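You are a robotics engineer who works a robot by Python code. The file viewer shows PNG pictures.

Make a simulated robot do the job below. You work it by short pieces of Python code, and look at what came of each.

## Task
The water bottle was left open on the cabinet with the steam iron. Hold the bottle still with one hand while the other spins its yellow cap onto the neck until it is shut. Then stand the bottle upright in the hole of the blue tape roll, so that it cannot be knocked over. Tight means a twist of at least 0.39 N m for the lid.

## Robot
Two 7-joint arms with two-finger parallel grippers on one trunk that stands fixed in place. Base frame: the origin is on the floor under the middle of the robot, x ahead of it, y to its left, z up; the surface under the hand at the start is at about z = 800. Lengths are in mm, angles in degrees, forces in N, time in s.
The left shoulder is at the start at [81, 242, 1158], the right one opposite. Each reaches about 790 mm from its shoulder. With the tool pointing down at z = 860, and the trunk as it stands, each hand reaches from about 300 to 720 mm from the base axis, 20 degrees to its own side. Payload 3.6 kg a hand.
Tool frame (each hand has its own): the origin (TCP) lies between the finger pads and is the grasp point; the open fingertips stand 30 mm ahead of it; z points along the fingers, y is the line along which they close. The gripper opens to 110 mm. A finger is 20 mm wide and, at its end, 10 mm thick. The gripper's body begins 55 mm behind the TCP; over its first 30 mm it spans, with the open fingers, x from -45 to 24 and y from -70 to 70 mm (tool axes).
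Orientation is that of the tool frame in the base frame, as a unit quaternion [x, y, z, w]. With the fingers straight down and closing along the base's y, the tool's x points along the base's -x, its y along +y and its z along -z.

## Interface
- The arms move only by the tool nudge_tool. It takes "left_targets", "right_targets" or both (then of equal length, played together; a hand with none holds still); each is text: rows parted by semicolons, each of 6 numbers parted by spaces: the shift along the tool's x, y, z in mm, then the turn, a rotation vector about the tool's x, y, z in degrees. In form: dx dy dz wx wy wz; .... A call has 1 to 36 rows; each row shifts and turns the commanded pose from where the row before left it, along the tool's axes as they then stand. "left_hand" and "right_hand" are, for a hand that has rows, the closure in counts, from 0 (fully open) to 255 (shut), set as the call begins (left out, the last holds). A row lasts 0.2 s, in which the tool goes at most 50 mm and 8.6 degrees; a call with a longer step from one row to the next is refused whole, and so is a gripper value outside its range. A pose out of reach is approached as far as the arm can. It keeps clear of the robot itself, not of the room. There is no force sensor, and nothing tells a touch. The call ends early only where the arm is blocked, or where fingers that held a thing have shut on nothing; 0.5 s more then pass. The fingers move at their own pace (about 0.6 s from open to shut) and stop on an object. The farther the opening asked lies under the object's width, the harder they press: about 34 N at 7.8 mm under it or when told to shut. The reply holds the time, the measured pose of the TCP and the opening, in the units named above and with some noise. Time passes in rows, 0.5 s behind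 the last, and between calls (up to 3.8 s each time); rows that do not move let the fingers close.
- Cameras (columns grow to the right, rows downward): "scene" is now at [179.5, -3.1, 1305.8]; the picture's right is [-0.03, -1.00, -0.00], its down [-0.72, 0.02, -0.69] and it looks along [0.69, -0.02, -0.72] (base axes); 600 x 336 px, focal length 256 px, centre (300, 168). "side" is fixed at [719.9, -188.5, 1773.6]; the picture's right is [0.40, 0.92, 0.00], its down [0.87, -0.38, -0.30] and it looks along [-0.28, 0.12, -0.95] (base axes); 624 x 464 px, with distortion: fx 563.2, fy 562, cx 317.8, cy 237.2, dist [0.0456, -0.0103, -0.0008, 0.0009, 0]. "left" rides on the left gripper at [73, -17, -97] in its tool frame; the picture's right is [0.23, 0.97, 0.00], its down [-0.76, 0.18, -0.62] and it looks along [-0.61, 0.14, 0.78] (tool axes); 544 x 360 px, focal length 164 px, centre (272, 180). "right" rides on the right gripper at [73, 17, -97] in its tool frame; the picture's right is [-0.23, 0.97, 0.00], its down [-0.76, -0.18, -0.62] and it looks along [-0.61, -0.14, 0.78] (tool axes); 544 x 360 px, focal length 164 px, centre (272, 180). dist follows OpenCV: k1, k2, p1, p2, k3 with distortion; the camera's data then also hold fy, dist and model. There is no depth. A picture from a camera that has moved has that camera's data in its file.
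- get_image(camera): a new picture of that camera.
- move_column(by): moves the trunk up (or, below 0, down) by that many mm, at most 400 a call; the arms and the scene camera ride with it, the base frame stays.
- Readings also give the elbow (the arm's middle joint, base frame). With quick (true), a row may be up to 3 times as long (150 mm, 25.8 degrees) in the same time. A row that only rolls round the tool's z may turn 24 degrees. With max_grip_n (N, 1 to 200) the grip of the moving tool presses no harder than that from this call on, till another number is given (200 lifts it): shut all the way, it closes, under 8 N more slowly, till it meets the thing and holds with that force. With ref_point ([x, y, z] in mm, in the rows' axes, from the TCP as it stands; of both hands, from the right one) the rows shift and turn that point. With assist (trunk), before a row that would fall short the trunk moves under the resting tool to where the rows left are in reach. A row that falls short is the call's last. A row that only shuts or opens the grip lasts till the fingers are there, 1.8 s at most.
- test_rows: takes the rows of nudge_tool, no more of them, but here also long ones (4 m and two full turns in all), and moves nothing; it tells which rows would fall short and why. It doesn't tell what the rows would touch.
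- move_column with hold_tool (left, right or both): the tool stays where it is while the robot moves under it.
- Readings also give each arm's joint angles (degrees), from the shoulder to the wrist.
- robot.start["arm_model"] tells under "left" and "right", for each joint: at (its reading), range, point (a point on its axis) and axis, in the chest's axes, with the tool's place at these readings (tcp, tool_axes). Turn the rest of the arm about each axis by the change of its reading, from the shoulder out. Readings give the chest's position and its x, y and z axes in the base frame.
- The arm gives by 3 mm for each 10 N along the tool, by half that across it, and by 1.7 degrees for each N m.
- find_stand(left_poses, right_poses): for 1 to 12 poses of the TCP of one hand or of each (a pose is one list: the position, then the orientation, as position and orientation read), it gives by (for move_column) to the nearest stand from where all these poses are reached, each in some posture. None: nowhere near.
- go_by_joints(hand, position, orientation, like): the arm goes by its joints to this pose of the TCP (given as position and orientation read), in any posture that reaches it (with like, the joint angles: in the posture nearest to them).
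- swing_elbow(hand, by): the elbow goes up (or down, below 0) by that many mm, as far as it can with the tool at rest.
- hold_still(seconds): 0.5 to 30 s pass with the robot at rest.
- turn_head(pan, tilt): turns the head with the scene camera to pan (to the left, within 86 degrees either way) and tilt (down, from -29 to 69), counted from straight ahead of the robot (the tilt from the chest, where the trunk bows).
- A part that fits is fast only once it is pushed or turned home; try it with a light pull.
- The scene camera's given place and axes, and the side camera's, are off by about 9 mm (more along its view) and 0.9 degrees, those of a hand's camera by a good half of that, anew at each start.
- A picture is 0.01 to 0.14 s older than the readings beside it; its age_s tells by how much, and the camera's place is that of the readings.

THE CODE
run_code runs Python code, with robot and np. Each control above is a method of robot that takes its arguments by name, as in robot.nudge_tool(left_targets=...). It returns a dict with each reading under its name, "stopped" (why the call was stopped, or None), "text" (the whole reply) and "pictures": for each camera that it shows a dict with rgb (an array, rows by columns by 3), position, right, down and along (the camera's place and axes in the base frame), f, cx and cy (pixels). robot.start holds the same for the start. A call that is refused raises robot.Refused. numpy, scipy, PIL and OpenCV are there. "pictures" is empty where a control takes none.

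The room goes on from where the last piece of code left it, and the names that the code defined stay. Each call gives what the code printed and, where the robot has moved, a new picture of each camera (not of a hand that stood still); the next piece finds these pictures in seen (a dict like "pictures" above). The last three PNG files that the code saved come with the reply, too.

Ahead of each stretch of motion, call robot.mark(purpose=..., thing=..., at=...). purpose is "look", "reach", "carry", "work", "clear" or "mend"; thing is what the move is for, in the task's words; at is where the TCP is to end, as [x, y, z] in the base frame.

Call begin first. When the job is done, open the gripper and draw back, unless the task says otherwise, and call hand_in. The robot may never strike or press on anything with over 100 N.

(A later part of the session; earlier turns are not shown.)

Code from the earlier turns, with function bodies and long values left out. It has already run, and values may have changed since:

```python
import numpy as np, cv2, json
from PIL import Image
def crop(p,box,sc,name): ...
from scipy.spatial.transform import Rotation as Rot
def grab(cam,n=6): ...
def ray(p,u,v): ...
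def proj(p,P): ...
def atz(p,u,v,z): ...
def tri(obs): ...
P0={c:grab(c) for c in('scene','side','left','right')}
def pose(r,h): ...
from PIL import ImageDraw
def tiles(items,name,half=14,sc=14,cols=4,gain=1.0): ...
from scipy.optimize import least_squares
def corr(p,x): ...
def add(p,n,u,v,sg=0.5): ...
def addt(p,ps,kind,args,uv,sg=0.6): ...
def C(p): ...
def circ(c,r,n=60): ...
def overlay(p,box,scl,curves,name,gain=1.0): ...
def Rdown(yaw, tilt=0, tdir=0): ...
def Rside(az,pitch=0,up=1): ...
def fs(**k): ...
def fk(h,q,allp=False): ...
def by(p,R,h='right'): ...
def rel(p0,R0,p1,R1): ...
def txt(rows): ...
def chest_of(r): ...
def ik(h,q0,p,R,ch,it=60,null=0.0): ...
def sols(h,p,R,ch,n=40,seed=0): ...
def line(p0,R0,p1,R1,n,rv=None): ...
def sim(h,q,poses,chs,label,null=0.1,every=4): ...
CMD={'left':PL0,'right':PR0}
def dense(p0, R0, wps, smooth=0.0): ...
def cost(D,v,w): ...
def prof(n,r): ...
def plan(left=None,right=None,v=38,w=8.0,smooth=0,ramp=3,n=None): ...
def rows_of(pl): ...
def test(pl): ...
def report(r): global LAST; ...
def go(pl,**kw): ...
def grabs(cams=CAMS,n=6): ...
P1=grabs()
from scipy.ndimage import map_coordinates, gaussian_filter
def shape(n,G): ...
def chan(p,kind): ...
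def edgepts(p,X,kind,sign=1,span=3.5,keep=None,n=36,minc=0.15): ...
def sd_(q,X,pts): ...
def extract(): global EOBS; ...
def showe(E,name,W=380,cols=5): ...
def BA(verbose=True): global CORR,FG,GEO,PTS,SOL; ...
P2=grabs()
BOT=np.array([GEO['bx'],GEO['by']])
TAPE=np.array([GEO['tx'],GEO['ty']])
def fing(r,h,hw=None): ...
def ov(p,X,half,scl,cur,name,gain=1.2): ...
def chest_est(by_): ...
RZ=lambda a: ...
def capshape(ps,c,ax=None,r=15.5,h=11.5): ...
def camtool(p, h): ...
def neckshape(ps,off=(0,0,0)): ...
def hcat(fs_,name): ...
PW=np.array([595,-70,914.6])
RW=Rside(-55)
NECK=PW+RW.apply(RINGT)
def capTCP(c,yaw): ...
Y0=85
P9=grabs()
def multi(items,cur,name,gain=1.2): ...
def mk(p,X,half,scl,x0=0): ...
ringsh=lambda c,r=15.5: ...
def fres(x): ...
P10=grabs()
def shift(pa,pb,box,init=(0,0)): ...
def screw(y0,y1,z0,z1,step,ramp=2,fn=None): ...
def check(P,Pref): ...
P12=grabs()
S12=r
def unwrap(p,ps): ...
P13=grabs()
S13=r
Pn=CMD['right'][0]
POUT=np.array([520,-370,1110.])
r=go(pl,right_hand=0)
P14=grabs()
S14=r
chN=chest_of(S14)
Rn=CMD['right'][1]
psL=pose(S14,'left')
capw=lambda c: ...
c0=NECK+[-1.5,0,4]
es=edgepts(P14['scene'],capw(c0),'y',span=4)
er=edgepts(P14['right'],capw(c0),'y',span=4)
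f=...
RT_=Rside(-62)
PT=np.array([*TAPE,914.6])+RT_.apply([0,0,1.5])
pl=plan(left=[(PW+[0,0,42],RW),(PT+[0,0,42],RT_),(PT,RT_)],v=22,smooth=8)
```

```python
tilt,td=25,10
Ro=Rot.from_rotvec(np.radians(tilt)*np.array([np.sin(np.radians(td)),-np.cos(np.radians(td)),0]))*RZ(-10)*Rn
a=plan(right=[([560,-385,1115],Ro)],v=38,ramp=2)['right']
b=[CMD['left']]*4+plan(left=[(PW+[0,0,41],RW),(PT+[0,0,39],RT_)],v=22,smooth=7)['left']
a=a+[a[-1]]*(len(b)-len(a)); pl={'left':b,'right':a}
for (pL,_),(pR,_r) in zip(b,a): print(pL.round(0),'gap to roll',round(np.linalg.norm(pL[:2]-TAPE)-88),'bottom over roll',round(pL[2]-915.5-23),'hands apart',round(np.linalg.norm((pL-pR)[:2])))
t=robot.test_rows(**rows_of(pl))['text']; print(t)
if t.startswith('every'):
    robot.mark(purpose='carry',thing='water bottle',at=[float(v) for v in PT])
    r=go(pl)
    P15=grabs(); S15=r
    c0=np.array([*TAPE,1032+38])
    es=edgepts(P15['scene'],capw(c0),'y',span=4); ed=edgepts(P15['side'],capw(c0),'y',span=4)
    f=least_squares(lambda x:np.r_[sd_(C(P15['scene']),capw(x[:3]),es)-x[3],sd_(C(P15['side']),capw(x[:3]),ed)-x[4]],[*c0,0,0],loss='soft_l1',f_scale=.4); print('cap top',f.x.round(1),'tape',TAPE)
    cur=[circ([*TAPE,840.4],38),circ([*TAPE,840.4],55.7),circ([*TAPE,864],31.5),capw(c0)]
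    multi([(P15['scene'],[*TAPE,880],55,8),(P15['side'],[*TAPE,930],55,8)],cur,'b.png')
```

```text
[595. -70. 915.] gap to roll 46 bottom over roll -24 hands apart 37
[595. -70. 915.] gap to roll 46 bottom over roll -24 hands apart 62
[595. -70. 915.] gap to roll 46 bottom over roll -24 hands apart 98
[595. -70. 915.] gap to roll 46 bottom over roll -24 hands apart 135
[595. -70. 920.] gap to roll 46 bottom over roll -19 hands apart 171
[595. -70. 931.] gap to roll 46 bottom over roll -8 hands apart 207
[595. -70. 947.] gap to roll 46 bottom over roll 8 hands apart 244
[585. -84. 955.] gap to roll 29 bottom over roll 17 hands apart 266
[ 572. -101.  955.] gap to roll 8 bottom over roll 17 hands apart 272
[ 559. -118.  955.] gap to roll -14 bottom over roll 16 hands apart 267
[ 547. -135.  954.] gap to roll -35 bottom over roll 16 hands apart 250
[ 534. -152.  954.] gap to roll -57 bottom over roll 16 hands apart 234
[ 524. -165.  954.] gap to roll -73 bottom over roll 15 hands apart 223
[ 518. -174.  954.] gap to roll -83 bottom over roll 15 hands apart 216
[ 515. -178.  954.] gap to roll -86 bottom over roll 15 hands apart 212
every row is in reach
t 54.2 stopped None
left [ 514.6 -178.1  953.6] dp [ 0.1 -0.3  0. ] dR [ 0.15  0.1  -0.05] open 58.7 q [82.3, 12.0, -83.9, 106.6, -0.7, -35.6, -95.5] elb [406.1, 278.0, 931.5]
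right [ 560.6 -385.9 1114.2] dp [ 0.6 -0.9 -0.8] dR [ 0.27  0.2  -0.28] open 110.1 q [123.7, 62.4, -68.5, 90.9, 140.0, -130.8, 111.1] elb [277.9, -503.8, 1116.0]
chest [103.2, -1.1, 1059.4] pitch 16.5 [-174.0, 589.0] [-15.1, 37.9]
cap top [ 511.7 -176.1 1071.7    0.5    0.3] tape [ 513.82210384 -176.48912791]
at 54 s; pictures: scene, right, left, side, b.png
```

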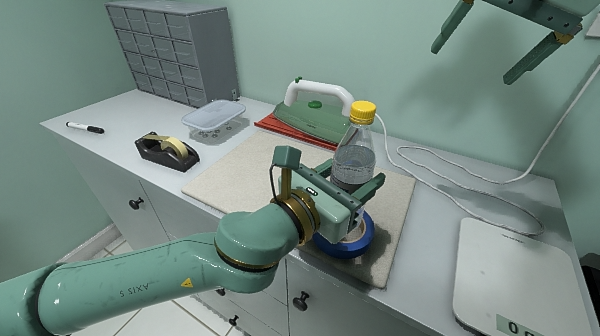

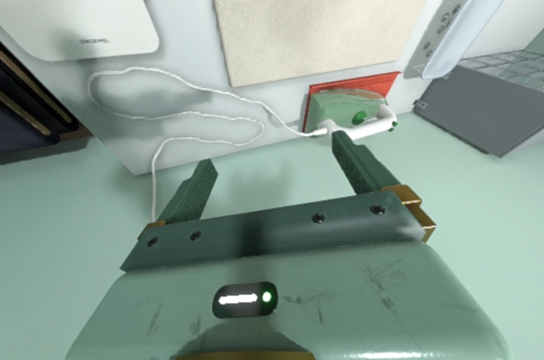

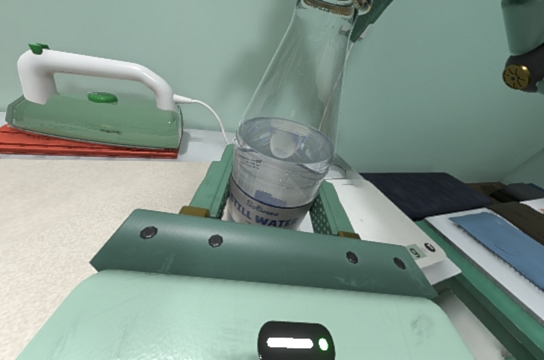

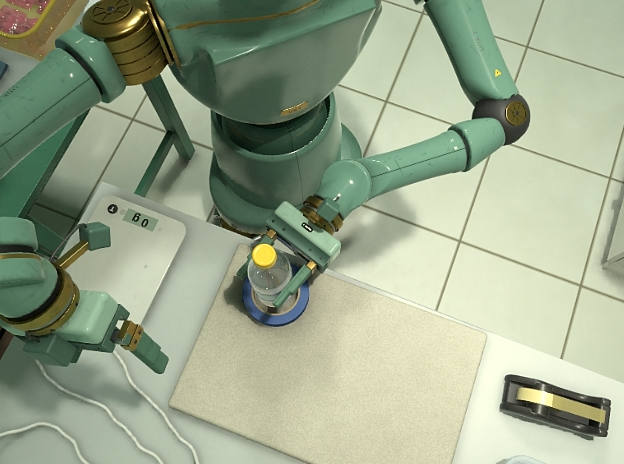

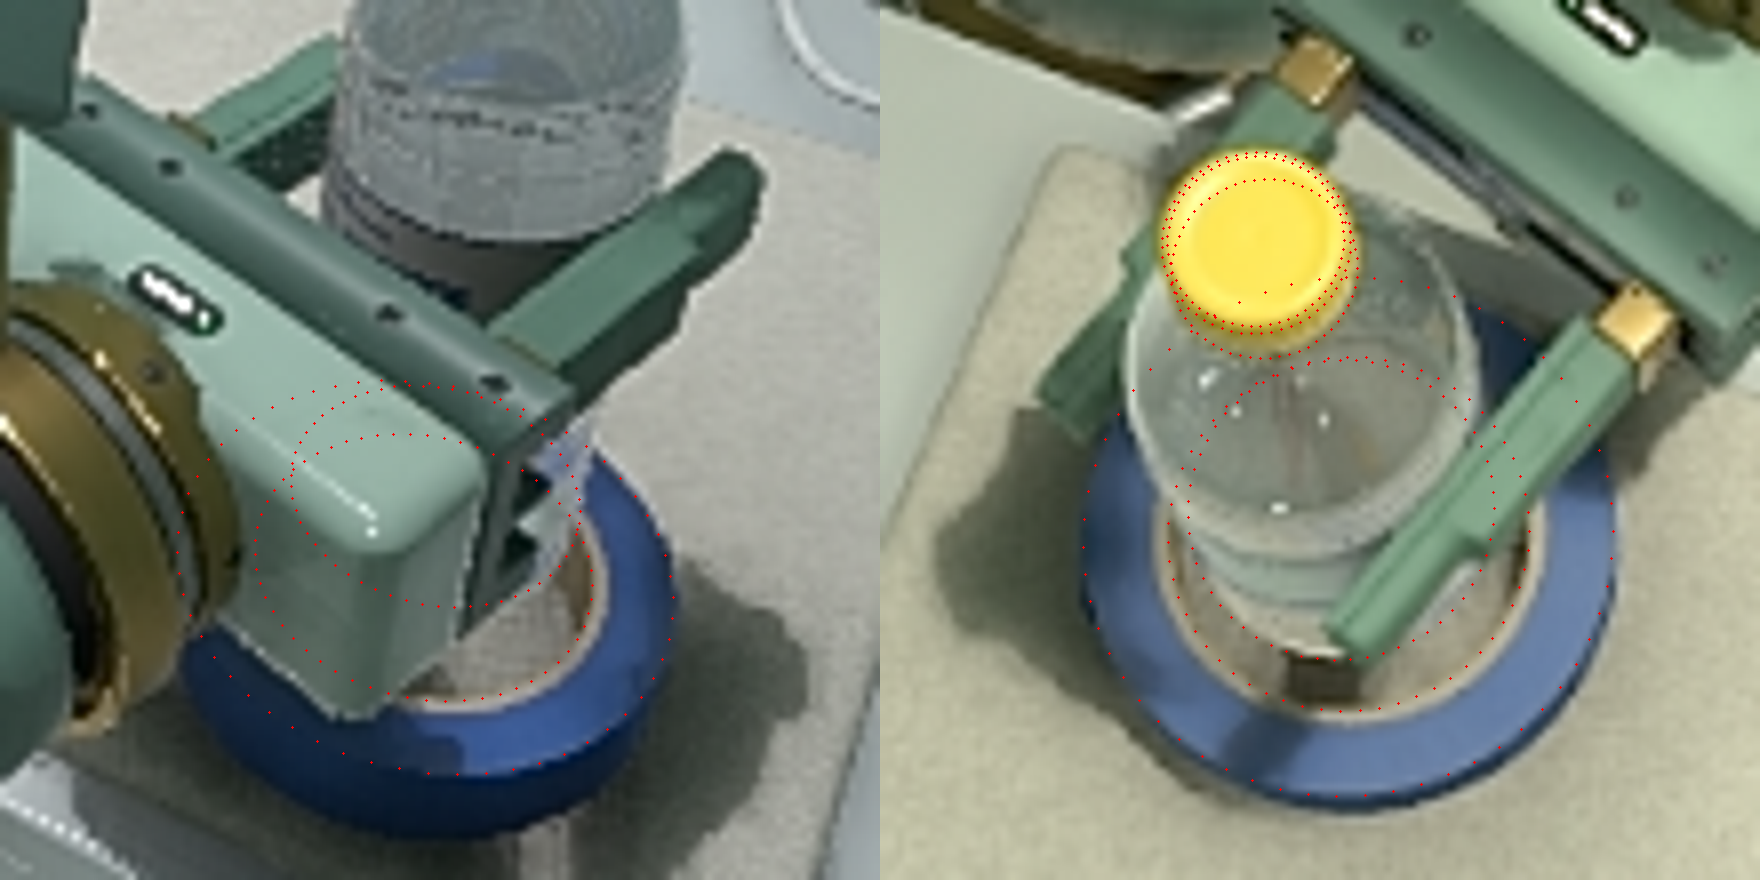

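```python
PT2=PT+[0.5,0,0.2]
pl=plan(left=[(PT2,RT_)],v=9,ramp=3); test(pl)
r=go(pl)
P16=grabs(); S16=r
def captop(P,c0):
    es=edgepts(P['scene'],capw(c0),'y',span=4); ed=edgepts(P['side'],capw(c0),'y',span=4)
    return least_squares(lambda x:np.r_[sd_(C(P['scene']),capw(x[:3]),es)-x[3],sd_(C(P['side']),capw(x[:3]),ed)-x[4]],[*c0,0,0],loss='soft_l1',f_scale=.4).x.round(1)
c0=np.array([*TAPE,1032]); print('cap top',captop(P16,c0))
cur=[circ([*TAPE,840.4],38),circ([*TAPE,840.4],55.7)]
multi([(P16['scene'],[*TAPE,880],55,8),(P16['side'],[*TAPE,930],55,8)],cur,'b.png')
PO1=PT2-RT_.apply([0,0,95]); PO=PT2-RT_.apply([0,0,170])+[35,20,35]
pl=plan(left=[(PO1,RT_),(PO,RT_)],v=30,smooth=12); test(pl); sim('left',r['left_joint angles'],pl['left'],chN,'')
```

```text
8 rows: every row is in reach
t 56.3 stopped None
left [ 513.9 -177.4  915. ] dp [-1.1  0.4  0.2] dR [ 0.07 -0.04 -0.05] open 58.7 q [76.1, 11.9, -83.8, 103.6, -8.9, -31.4, -95.7] elb [391.7, 279.1, 901.4]
right [ 560.6 -385.8 1114.2] dp [ 0.6 -0.8 -0.8] dR [ 0.27  0.2  -0.28] open 110.1 q [123.7, 62.5, -68.5, 90.9, 140.0, -130.8, 111.1] elb [277.9, -503.8, 1116.0]
chest [103.2, -1.0, 1059.4] pitch 16.5 [-174.0, 589.0] [-15.1, 37.9]
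cap top [ 512.9 -175.4 1033.8    0.7    0.5]
10 rows: every row is in reach

   [ 484. -119.  915.] [ 74.  23. -84. 118. -10. -35. -95.] err 0.0 elb [375. 337. 896.]
   [470. -26. 942.] [ 76.  42. -83. 132.  -8. -30. -93.] err 0.0 elb [341. 428. 931.]
   [470.  -8. 950.] [ 77.  46. -82. 134.  -8. -27. -93.] err 0.0 elb [331. 445. 942.]
at 56 s; pictures: scene, left, side, b.png
```

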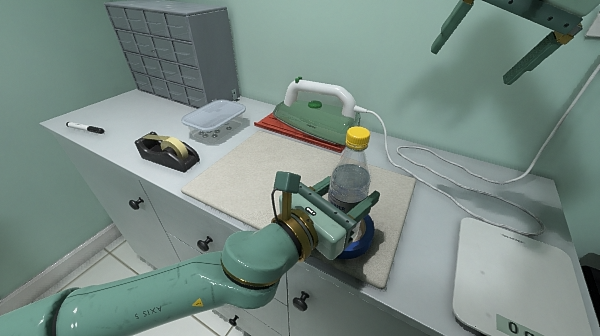

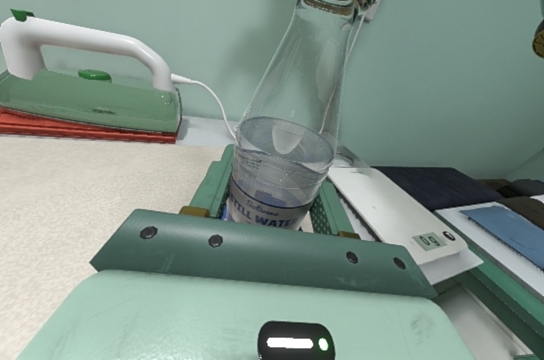

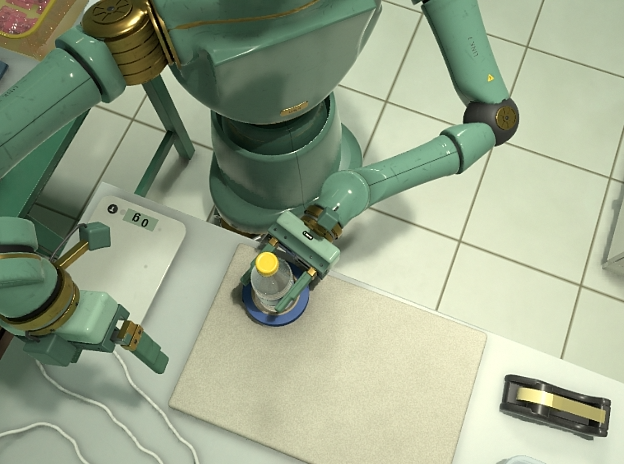

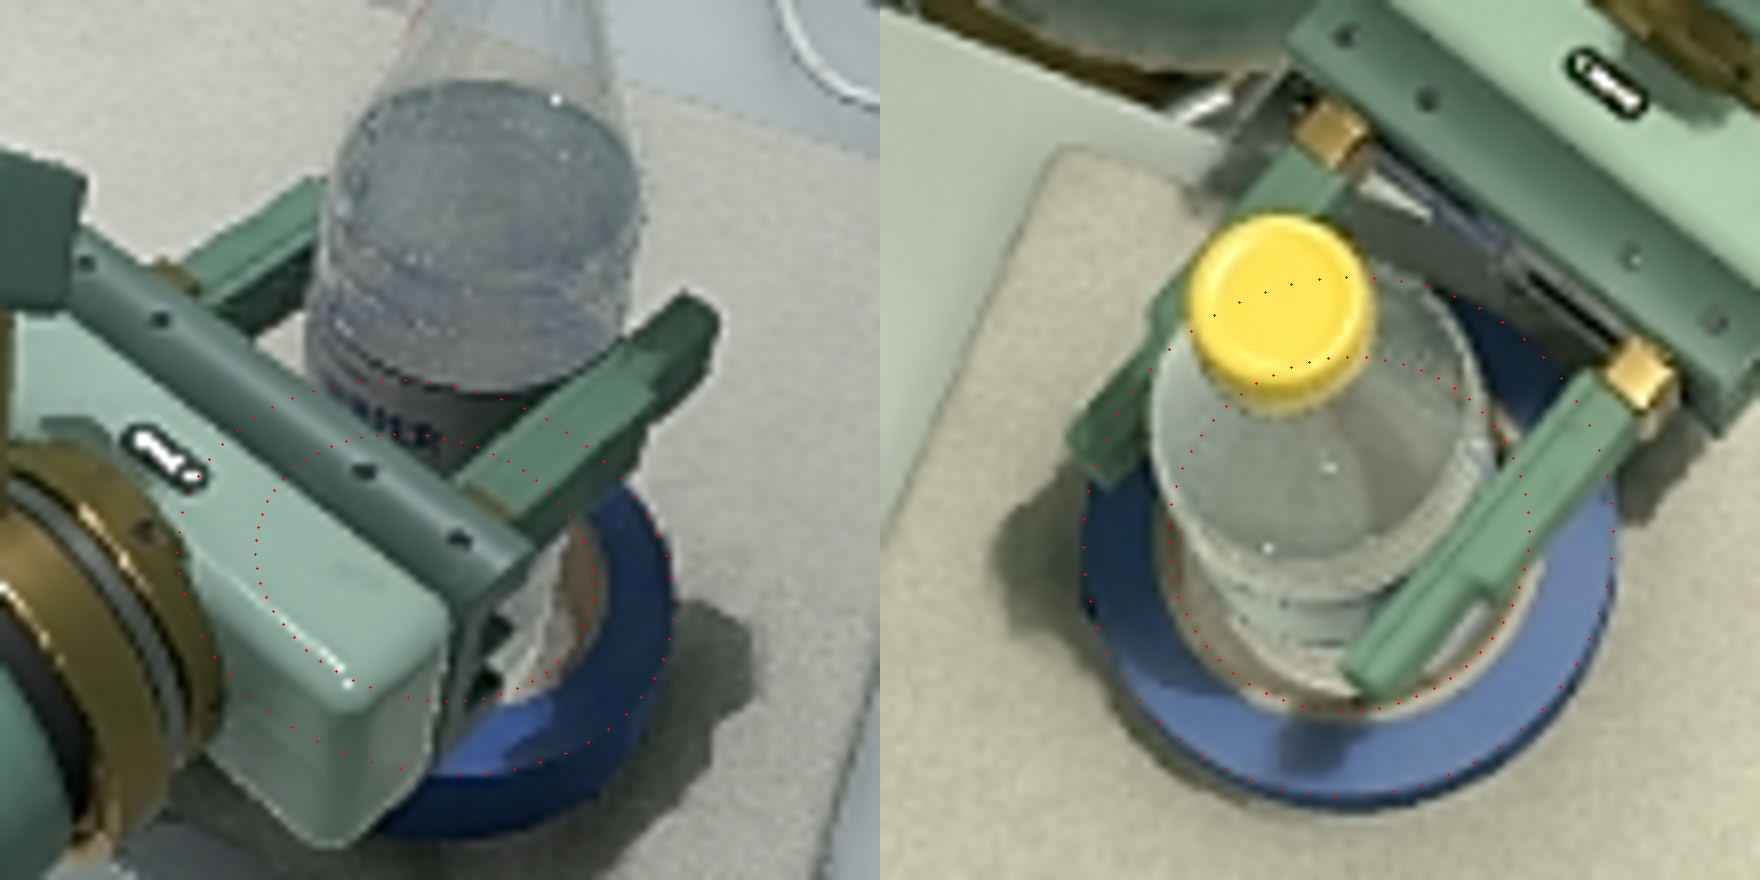

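```python
robot.mark(purpose='clear',thing='water bottle',at=[float(v) for v in PO])
r=robot.nudge_tool(left_targets='0 0 0 0 0 0',left_hand=0); report(r)
if r['left_opening']>100: r=go(pl)
P17=grabs(); print('cap top',captop(P17,c0))
multi([(P17['scene'],[*TAPE,930],80,6),(P17['side'],[*TAPE,930],53,9)],[],'b.png')
multi([(P17['left'],[*TAPE,1022],28,16),(P17['scene'],[*TAPE,1022],28,16)],[],'a.png')
d=np.abs(P17['side']['rgb']-P0['side']['rgb']).mean(-1); Image.fromarray(np.clip(d*4,0,255).astype(np.uint8)).resize((1248,928)).save('c.png')
```

```text
t 56.8 stopped None
left [ 513.4 -177.4  914.8] dp [-1.6  0.4 -0. ] dR [-0.04 -0.07  0.06] open 109.9 q [75.9, 11.9, -83.7, 103.5, -9.2, -31.3, -95.7] elb [392.5, 275.0, 897.1]
right [ 560.5 -385.7 1114.2] dp [ 0.5 -0.7 -0.8] dR [ 0.27  0.2  -0.28] open 110.1 q [123.6, 62.5, -68.5, 90.9, 140.0, -130.8, 111.1] elb [277.9, -503.8, 1116.0]
chest [103.1, -0.9, 1059.4] pitch 16.5 [-174.0, 589.0] [-15.1, 37.9]
t 59.3 stopped None
left [469.   -8.2 947.6] dp [-1.2 -0.5 -2.2] dR [-0.07  0.04 -0.05] open 109.9 q [75.3, 45.7, -80.6, 133.5, -6.4, -27.1, -95.6] elb [326.8, 447.8, 937.1]
right [ 560.4 -385.6 1114.3] dp [ 0.4 -0.6 -0.7] dR [ 0.27  0.2  -0.28] open 110.1 q [123.3, 62.5, -68.5, 91.0, 139.7, -130.5, 110.9] elb [278.4, -508.8, 1113.6]
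chest [102.5, -0.4, 1060.3] pitch 16.4 [-174.0, 589.0] [-15.1, 37.9]
cap top [ 513.7 -175.1 1032.9    0.8    0.3]
at 59 s; pictures: scene, left, side, b.png, a.png, c.png
```

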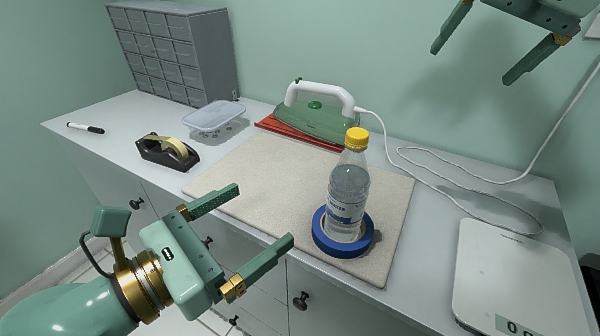

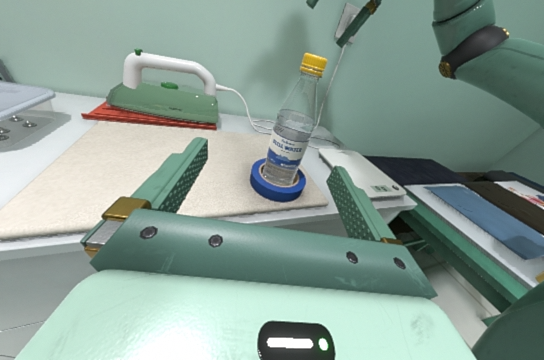

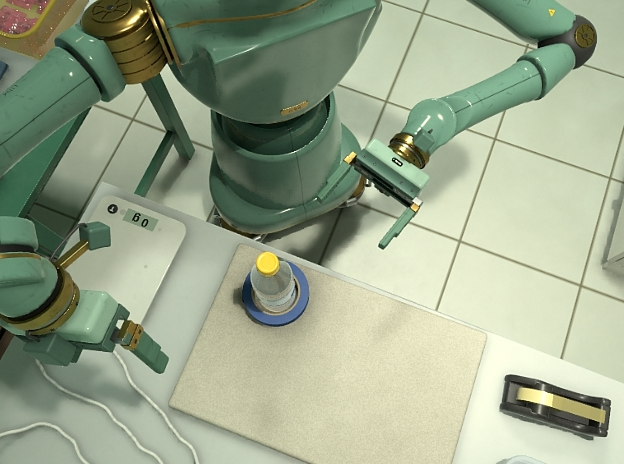

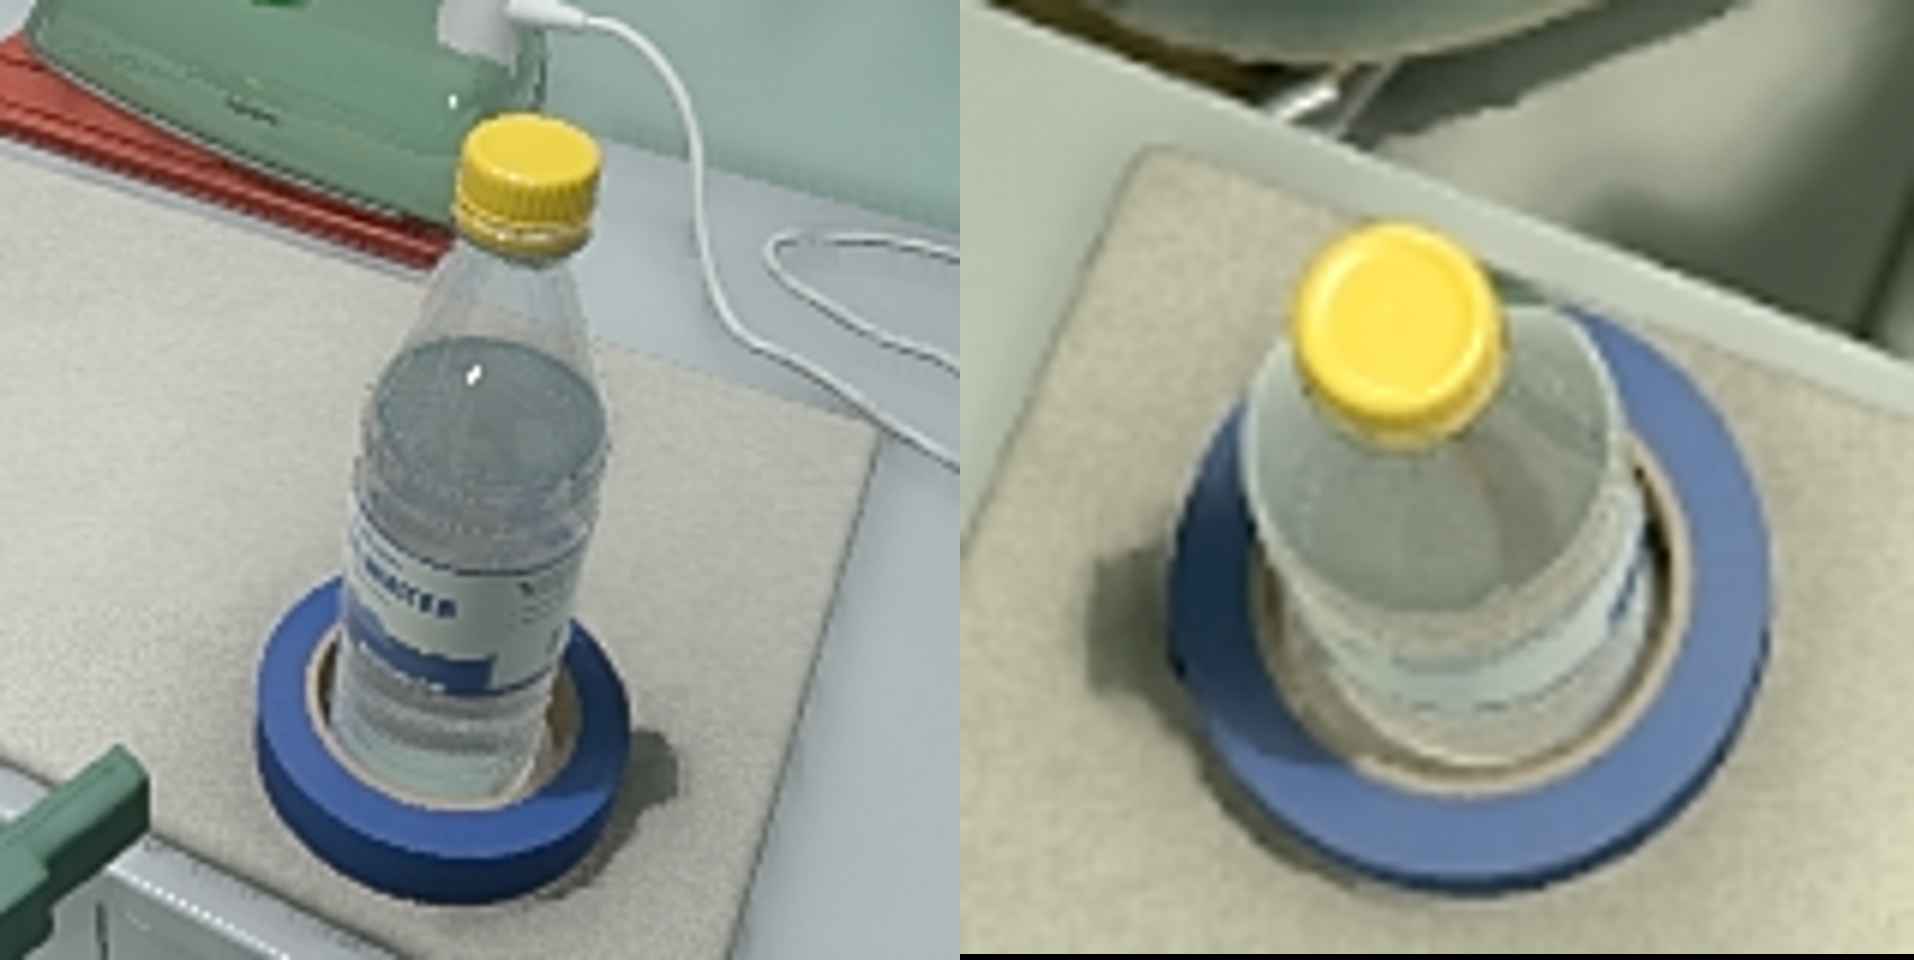

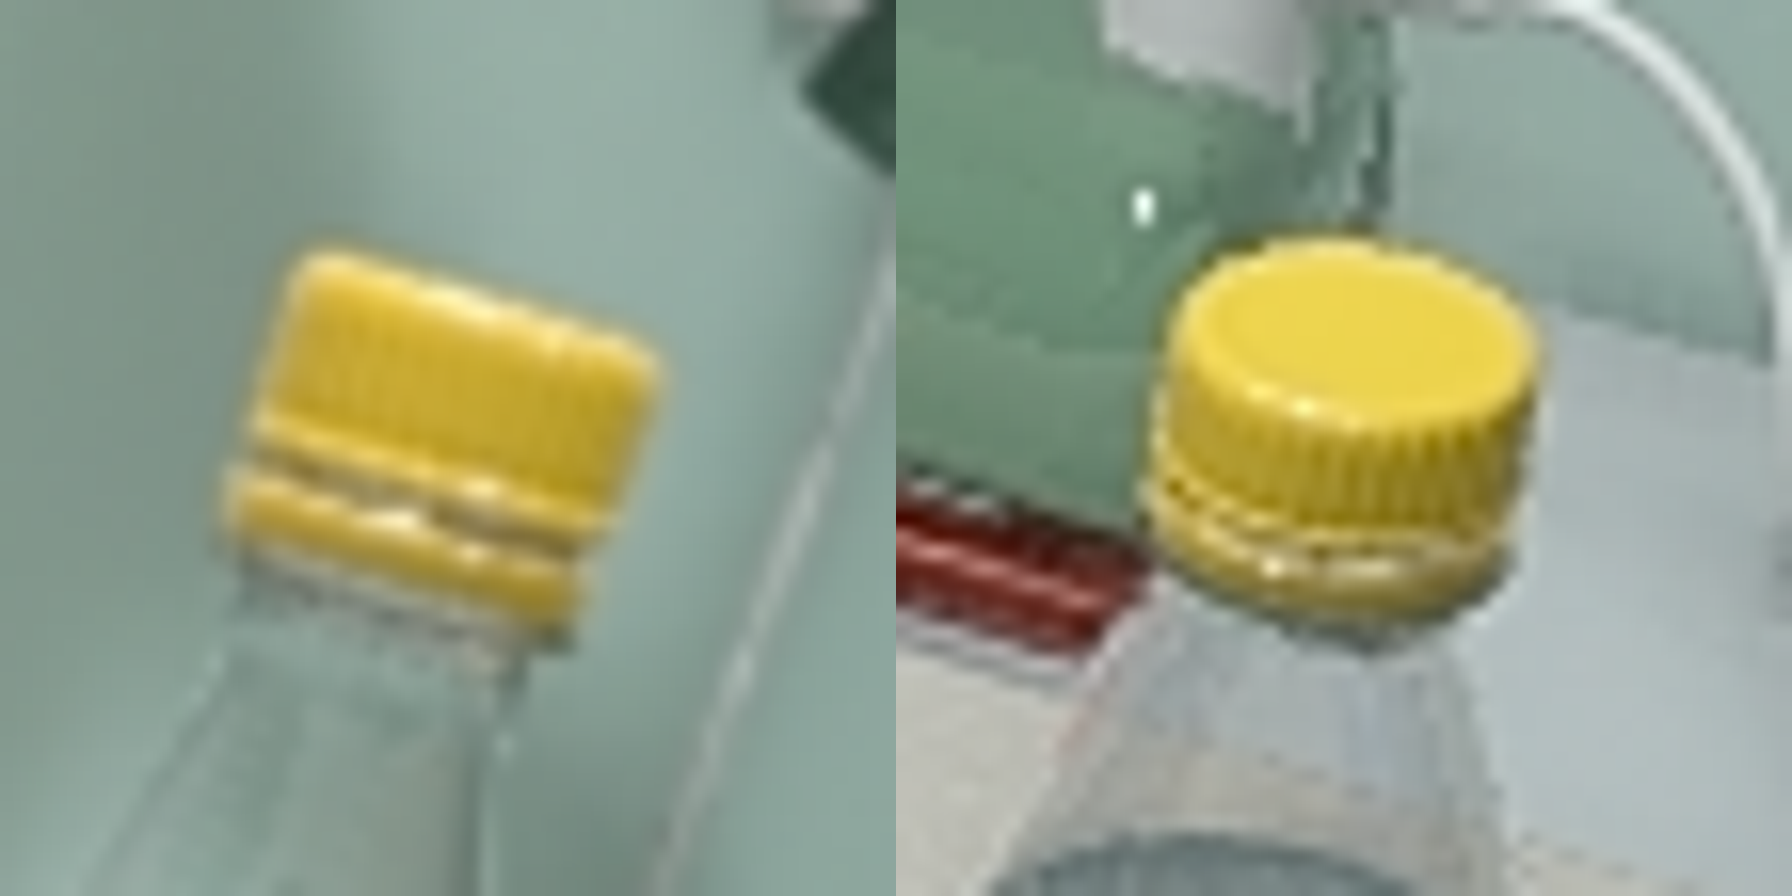

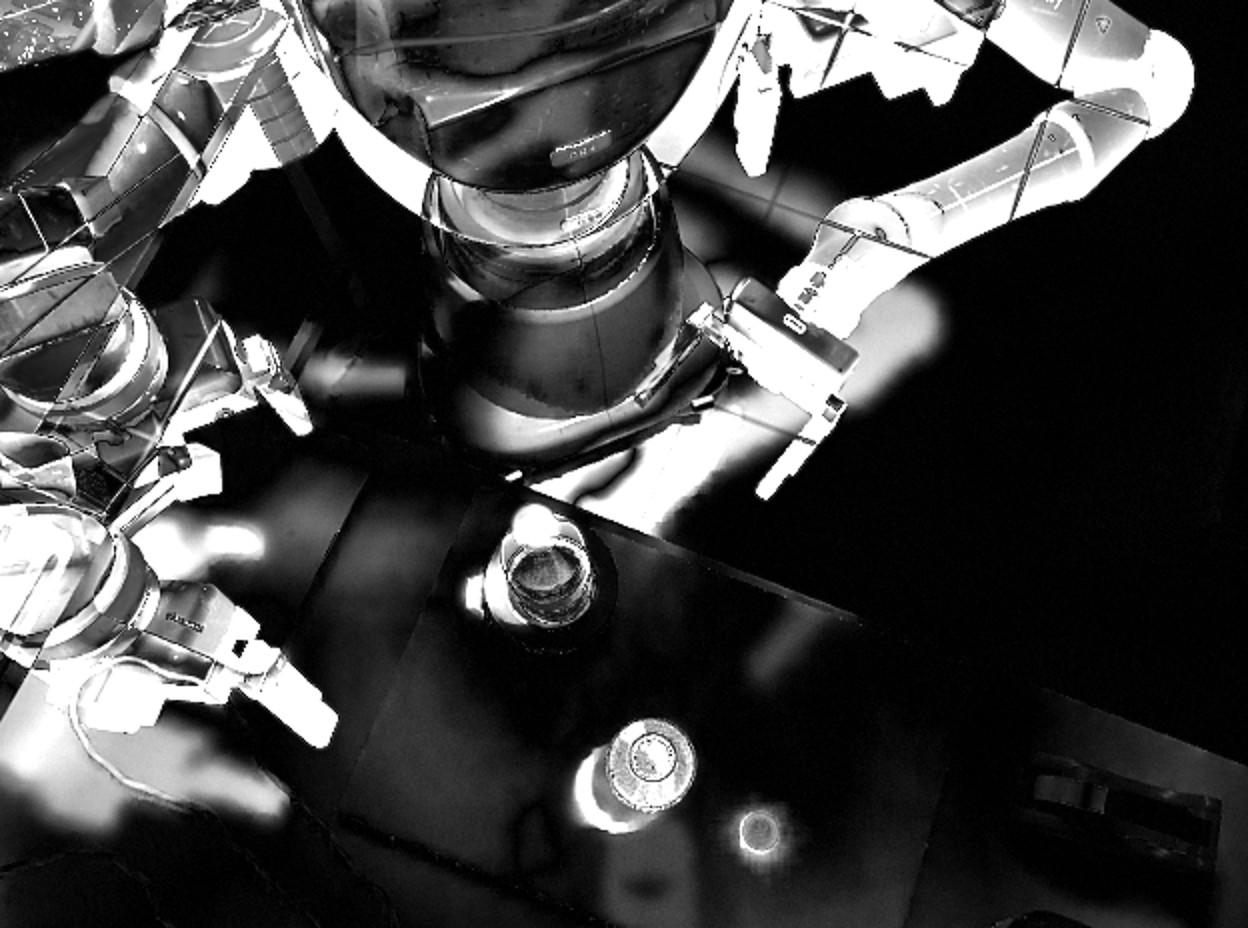

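```python
Q=grabs(['left'],20)['left']
def flat(p,c,rad):
    q=C(p); d=np.array([*(c-q['position'][:2]),0]); d/=np.linalg.norm(d); e=np.array([d[1],-d[0],0])
    S,Z=np.meshgrid(np.arange(-22,22,0.08),np.arange(1040,1000,-0.05))
    dep=np.sqrt(np.clip(rad**2-S**2,0,None))
    X=np.array([*c,0])+S[...,None]*e-dep[...,None]*d+Z[...,None]*[0,0,1]
    uv=proj(q,X.reshape(-1,3))
    return np.stack([map_coordinates(np.asarray(p['rgb'])[...,k],[uv[:,1]-.5,uv[:,0]-.5],order=3).reshape(S.shape) for k in range(3)],-1)
F=[flat(P1['left'],BOT,13.5),flat(P2['left'],BOT,13.5),flat(Q,np.array([513.7,-175.3]),15)]
im=Image.fromarray(np.clip((np.hstack(F)-140)*1.5+140,0,255).astype(np.uint8)); d=ImageDraw.Draw(im)
for z in range(1002,1040,2):
    for x0 in(0,550,1100): d.line([x0,(1040-z)*20,x0+45,(1040-z)*20],fill='red'); d.text((x0+2,(1040-z)*20-11),str(z),fill='black')
im.save('a.png')
zs=np.arange(1040,1000,-0.05)
for f_ in F:
    pr=f_[:,190:360].mean(1); y=(pr[:,0]+pr[:,1])/2-pr[:,2]; th=(y.max()+y[:40].mean())/2
    print('yellow edges',zs[np.where(np.diff((y>th).astype(int)))[0]].round(1))
```

```text
yellow edges [1018.8 1014.7]
yellow edges [1017.7 1013.8]
yellow edges [1031.4 1018.6 1016.9 1013.5]
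at 59 s; pictures: a.png
```

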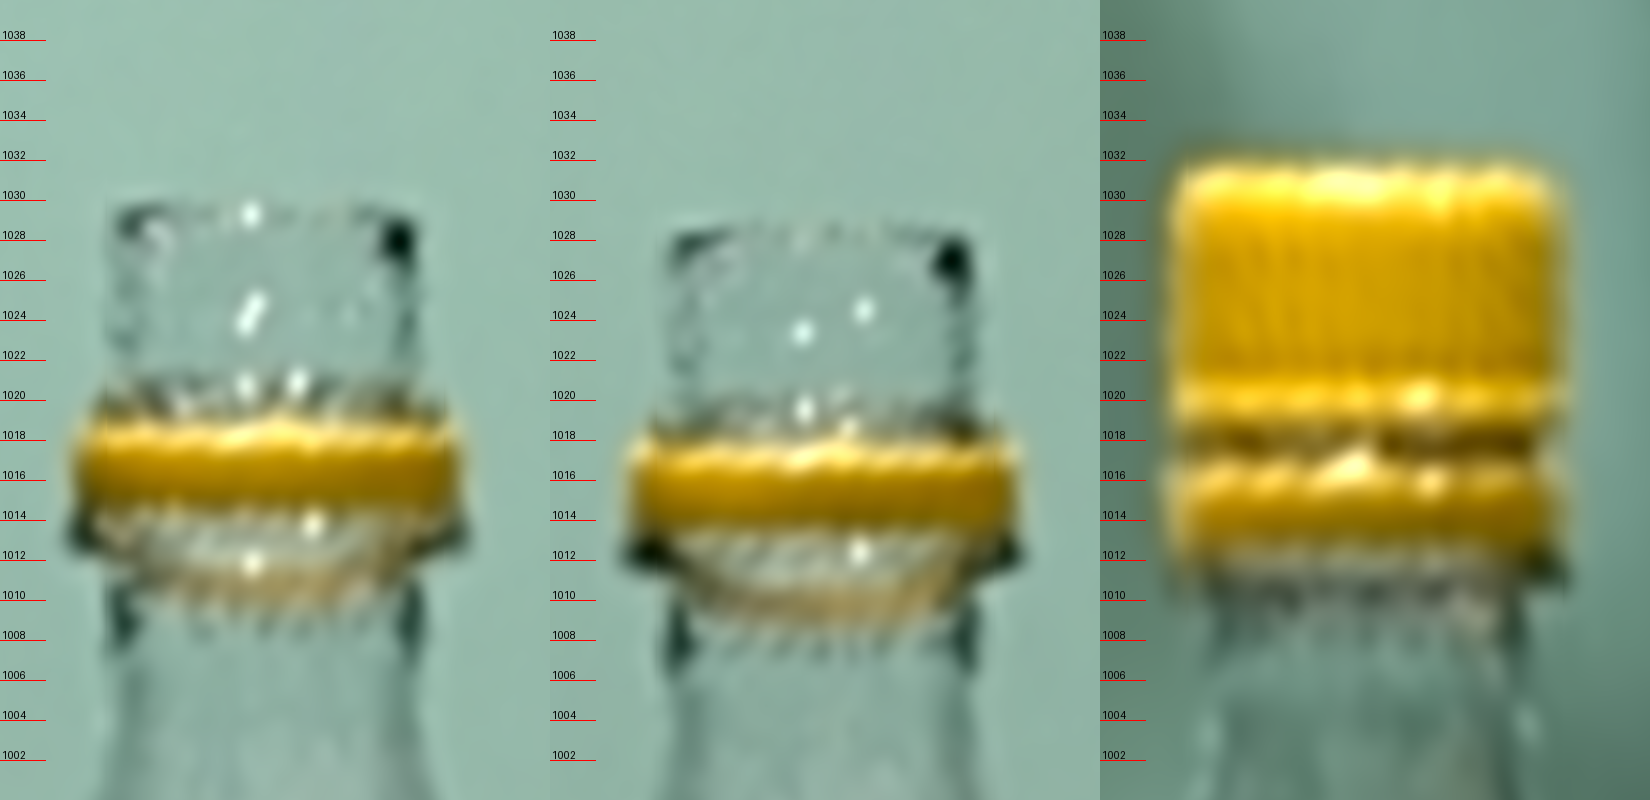

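Request:
hand_in()

```text
Handed in.
```

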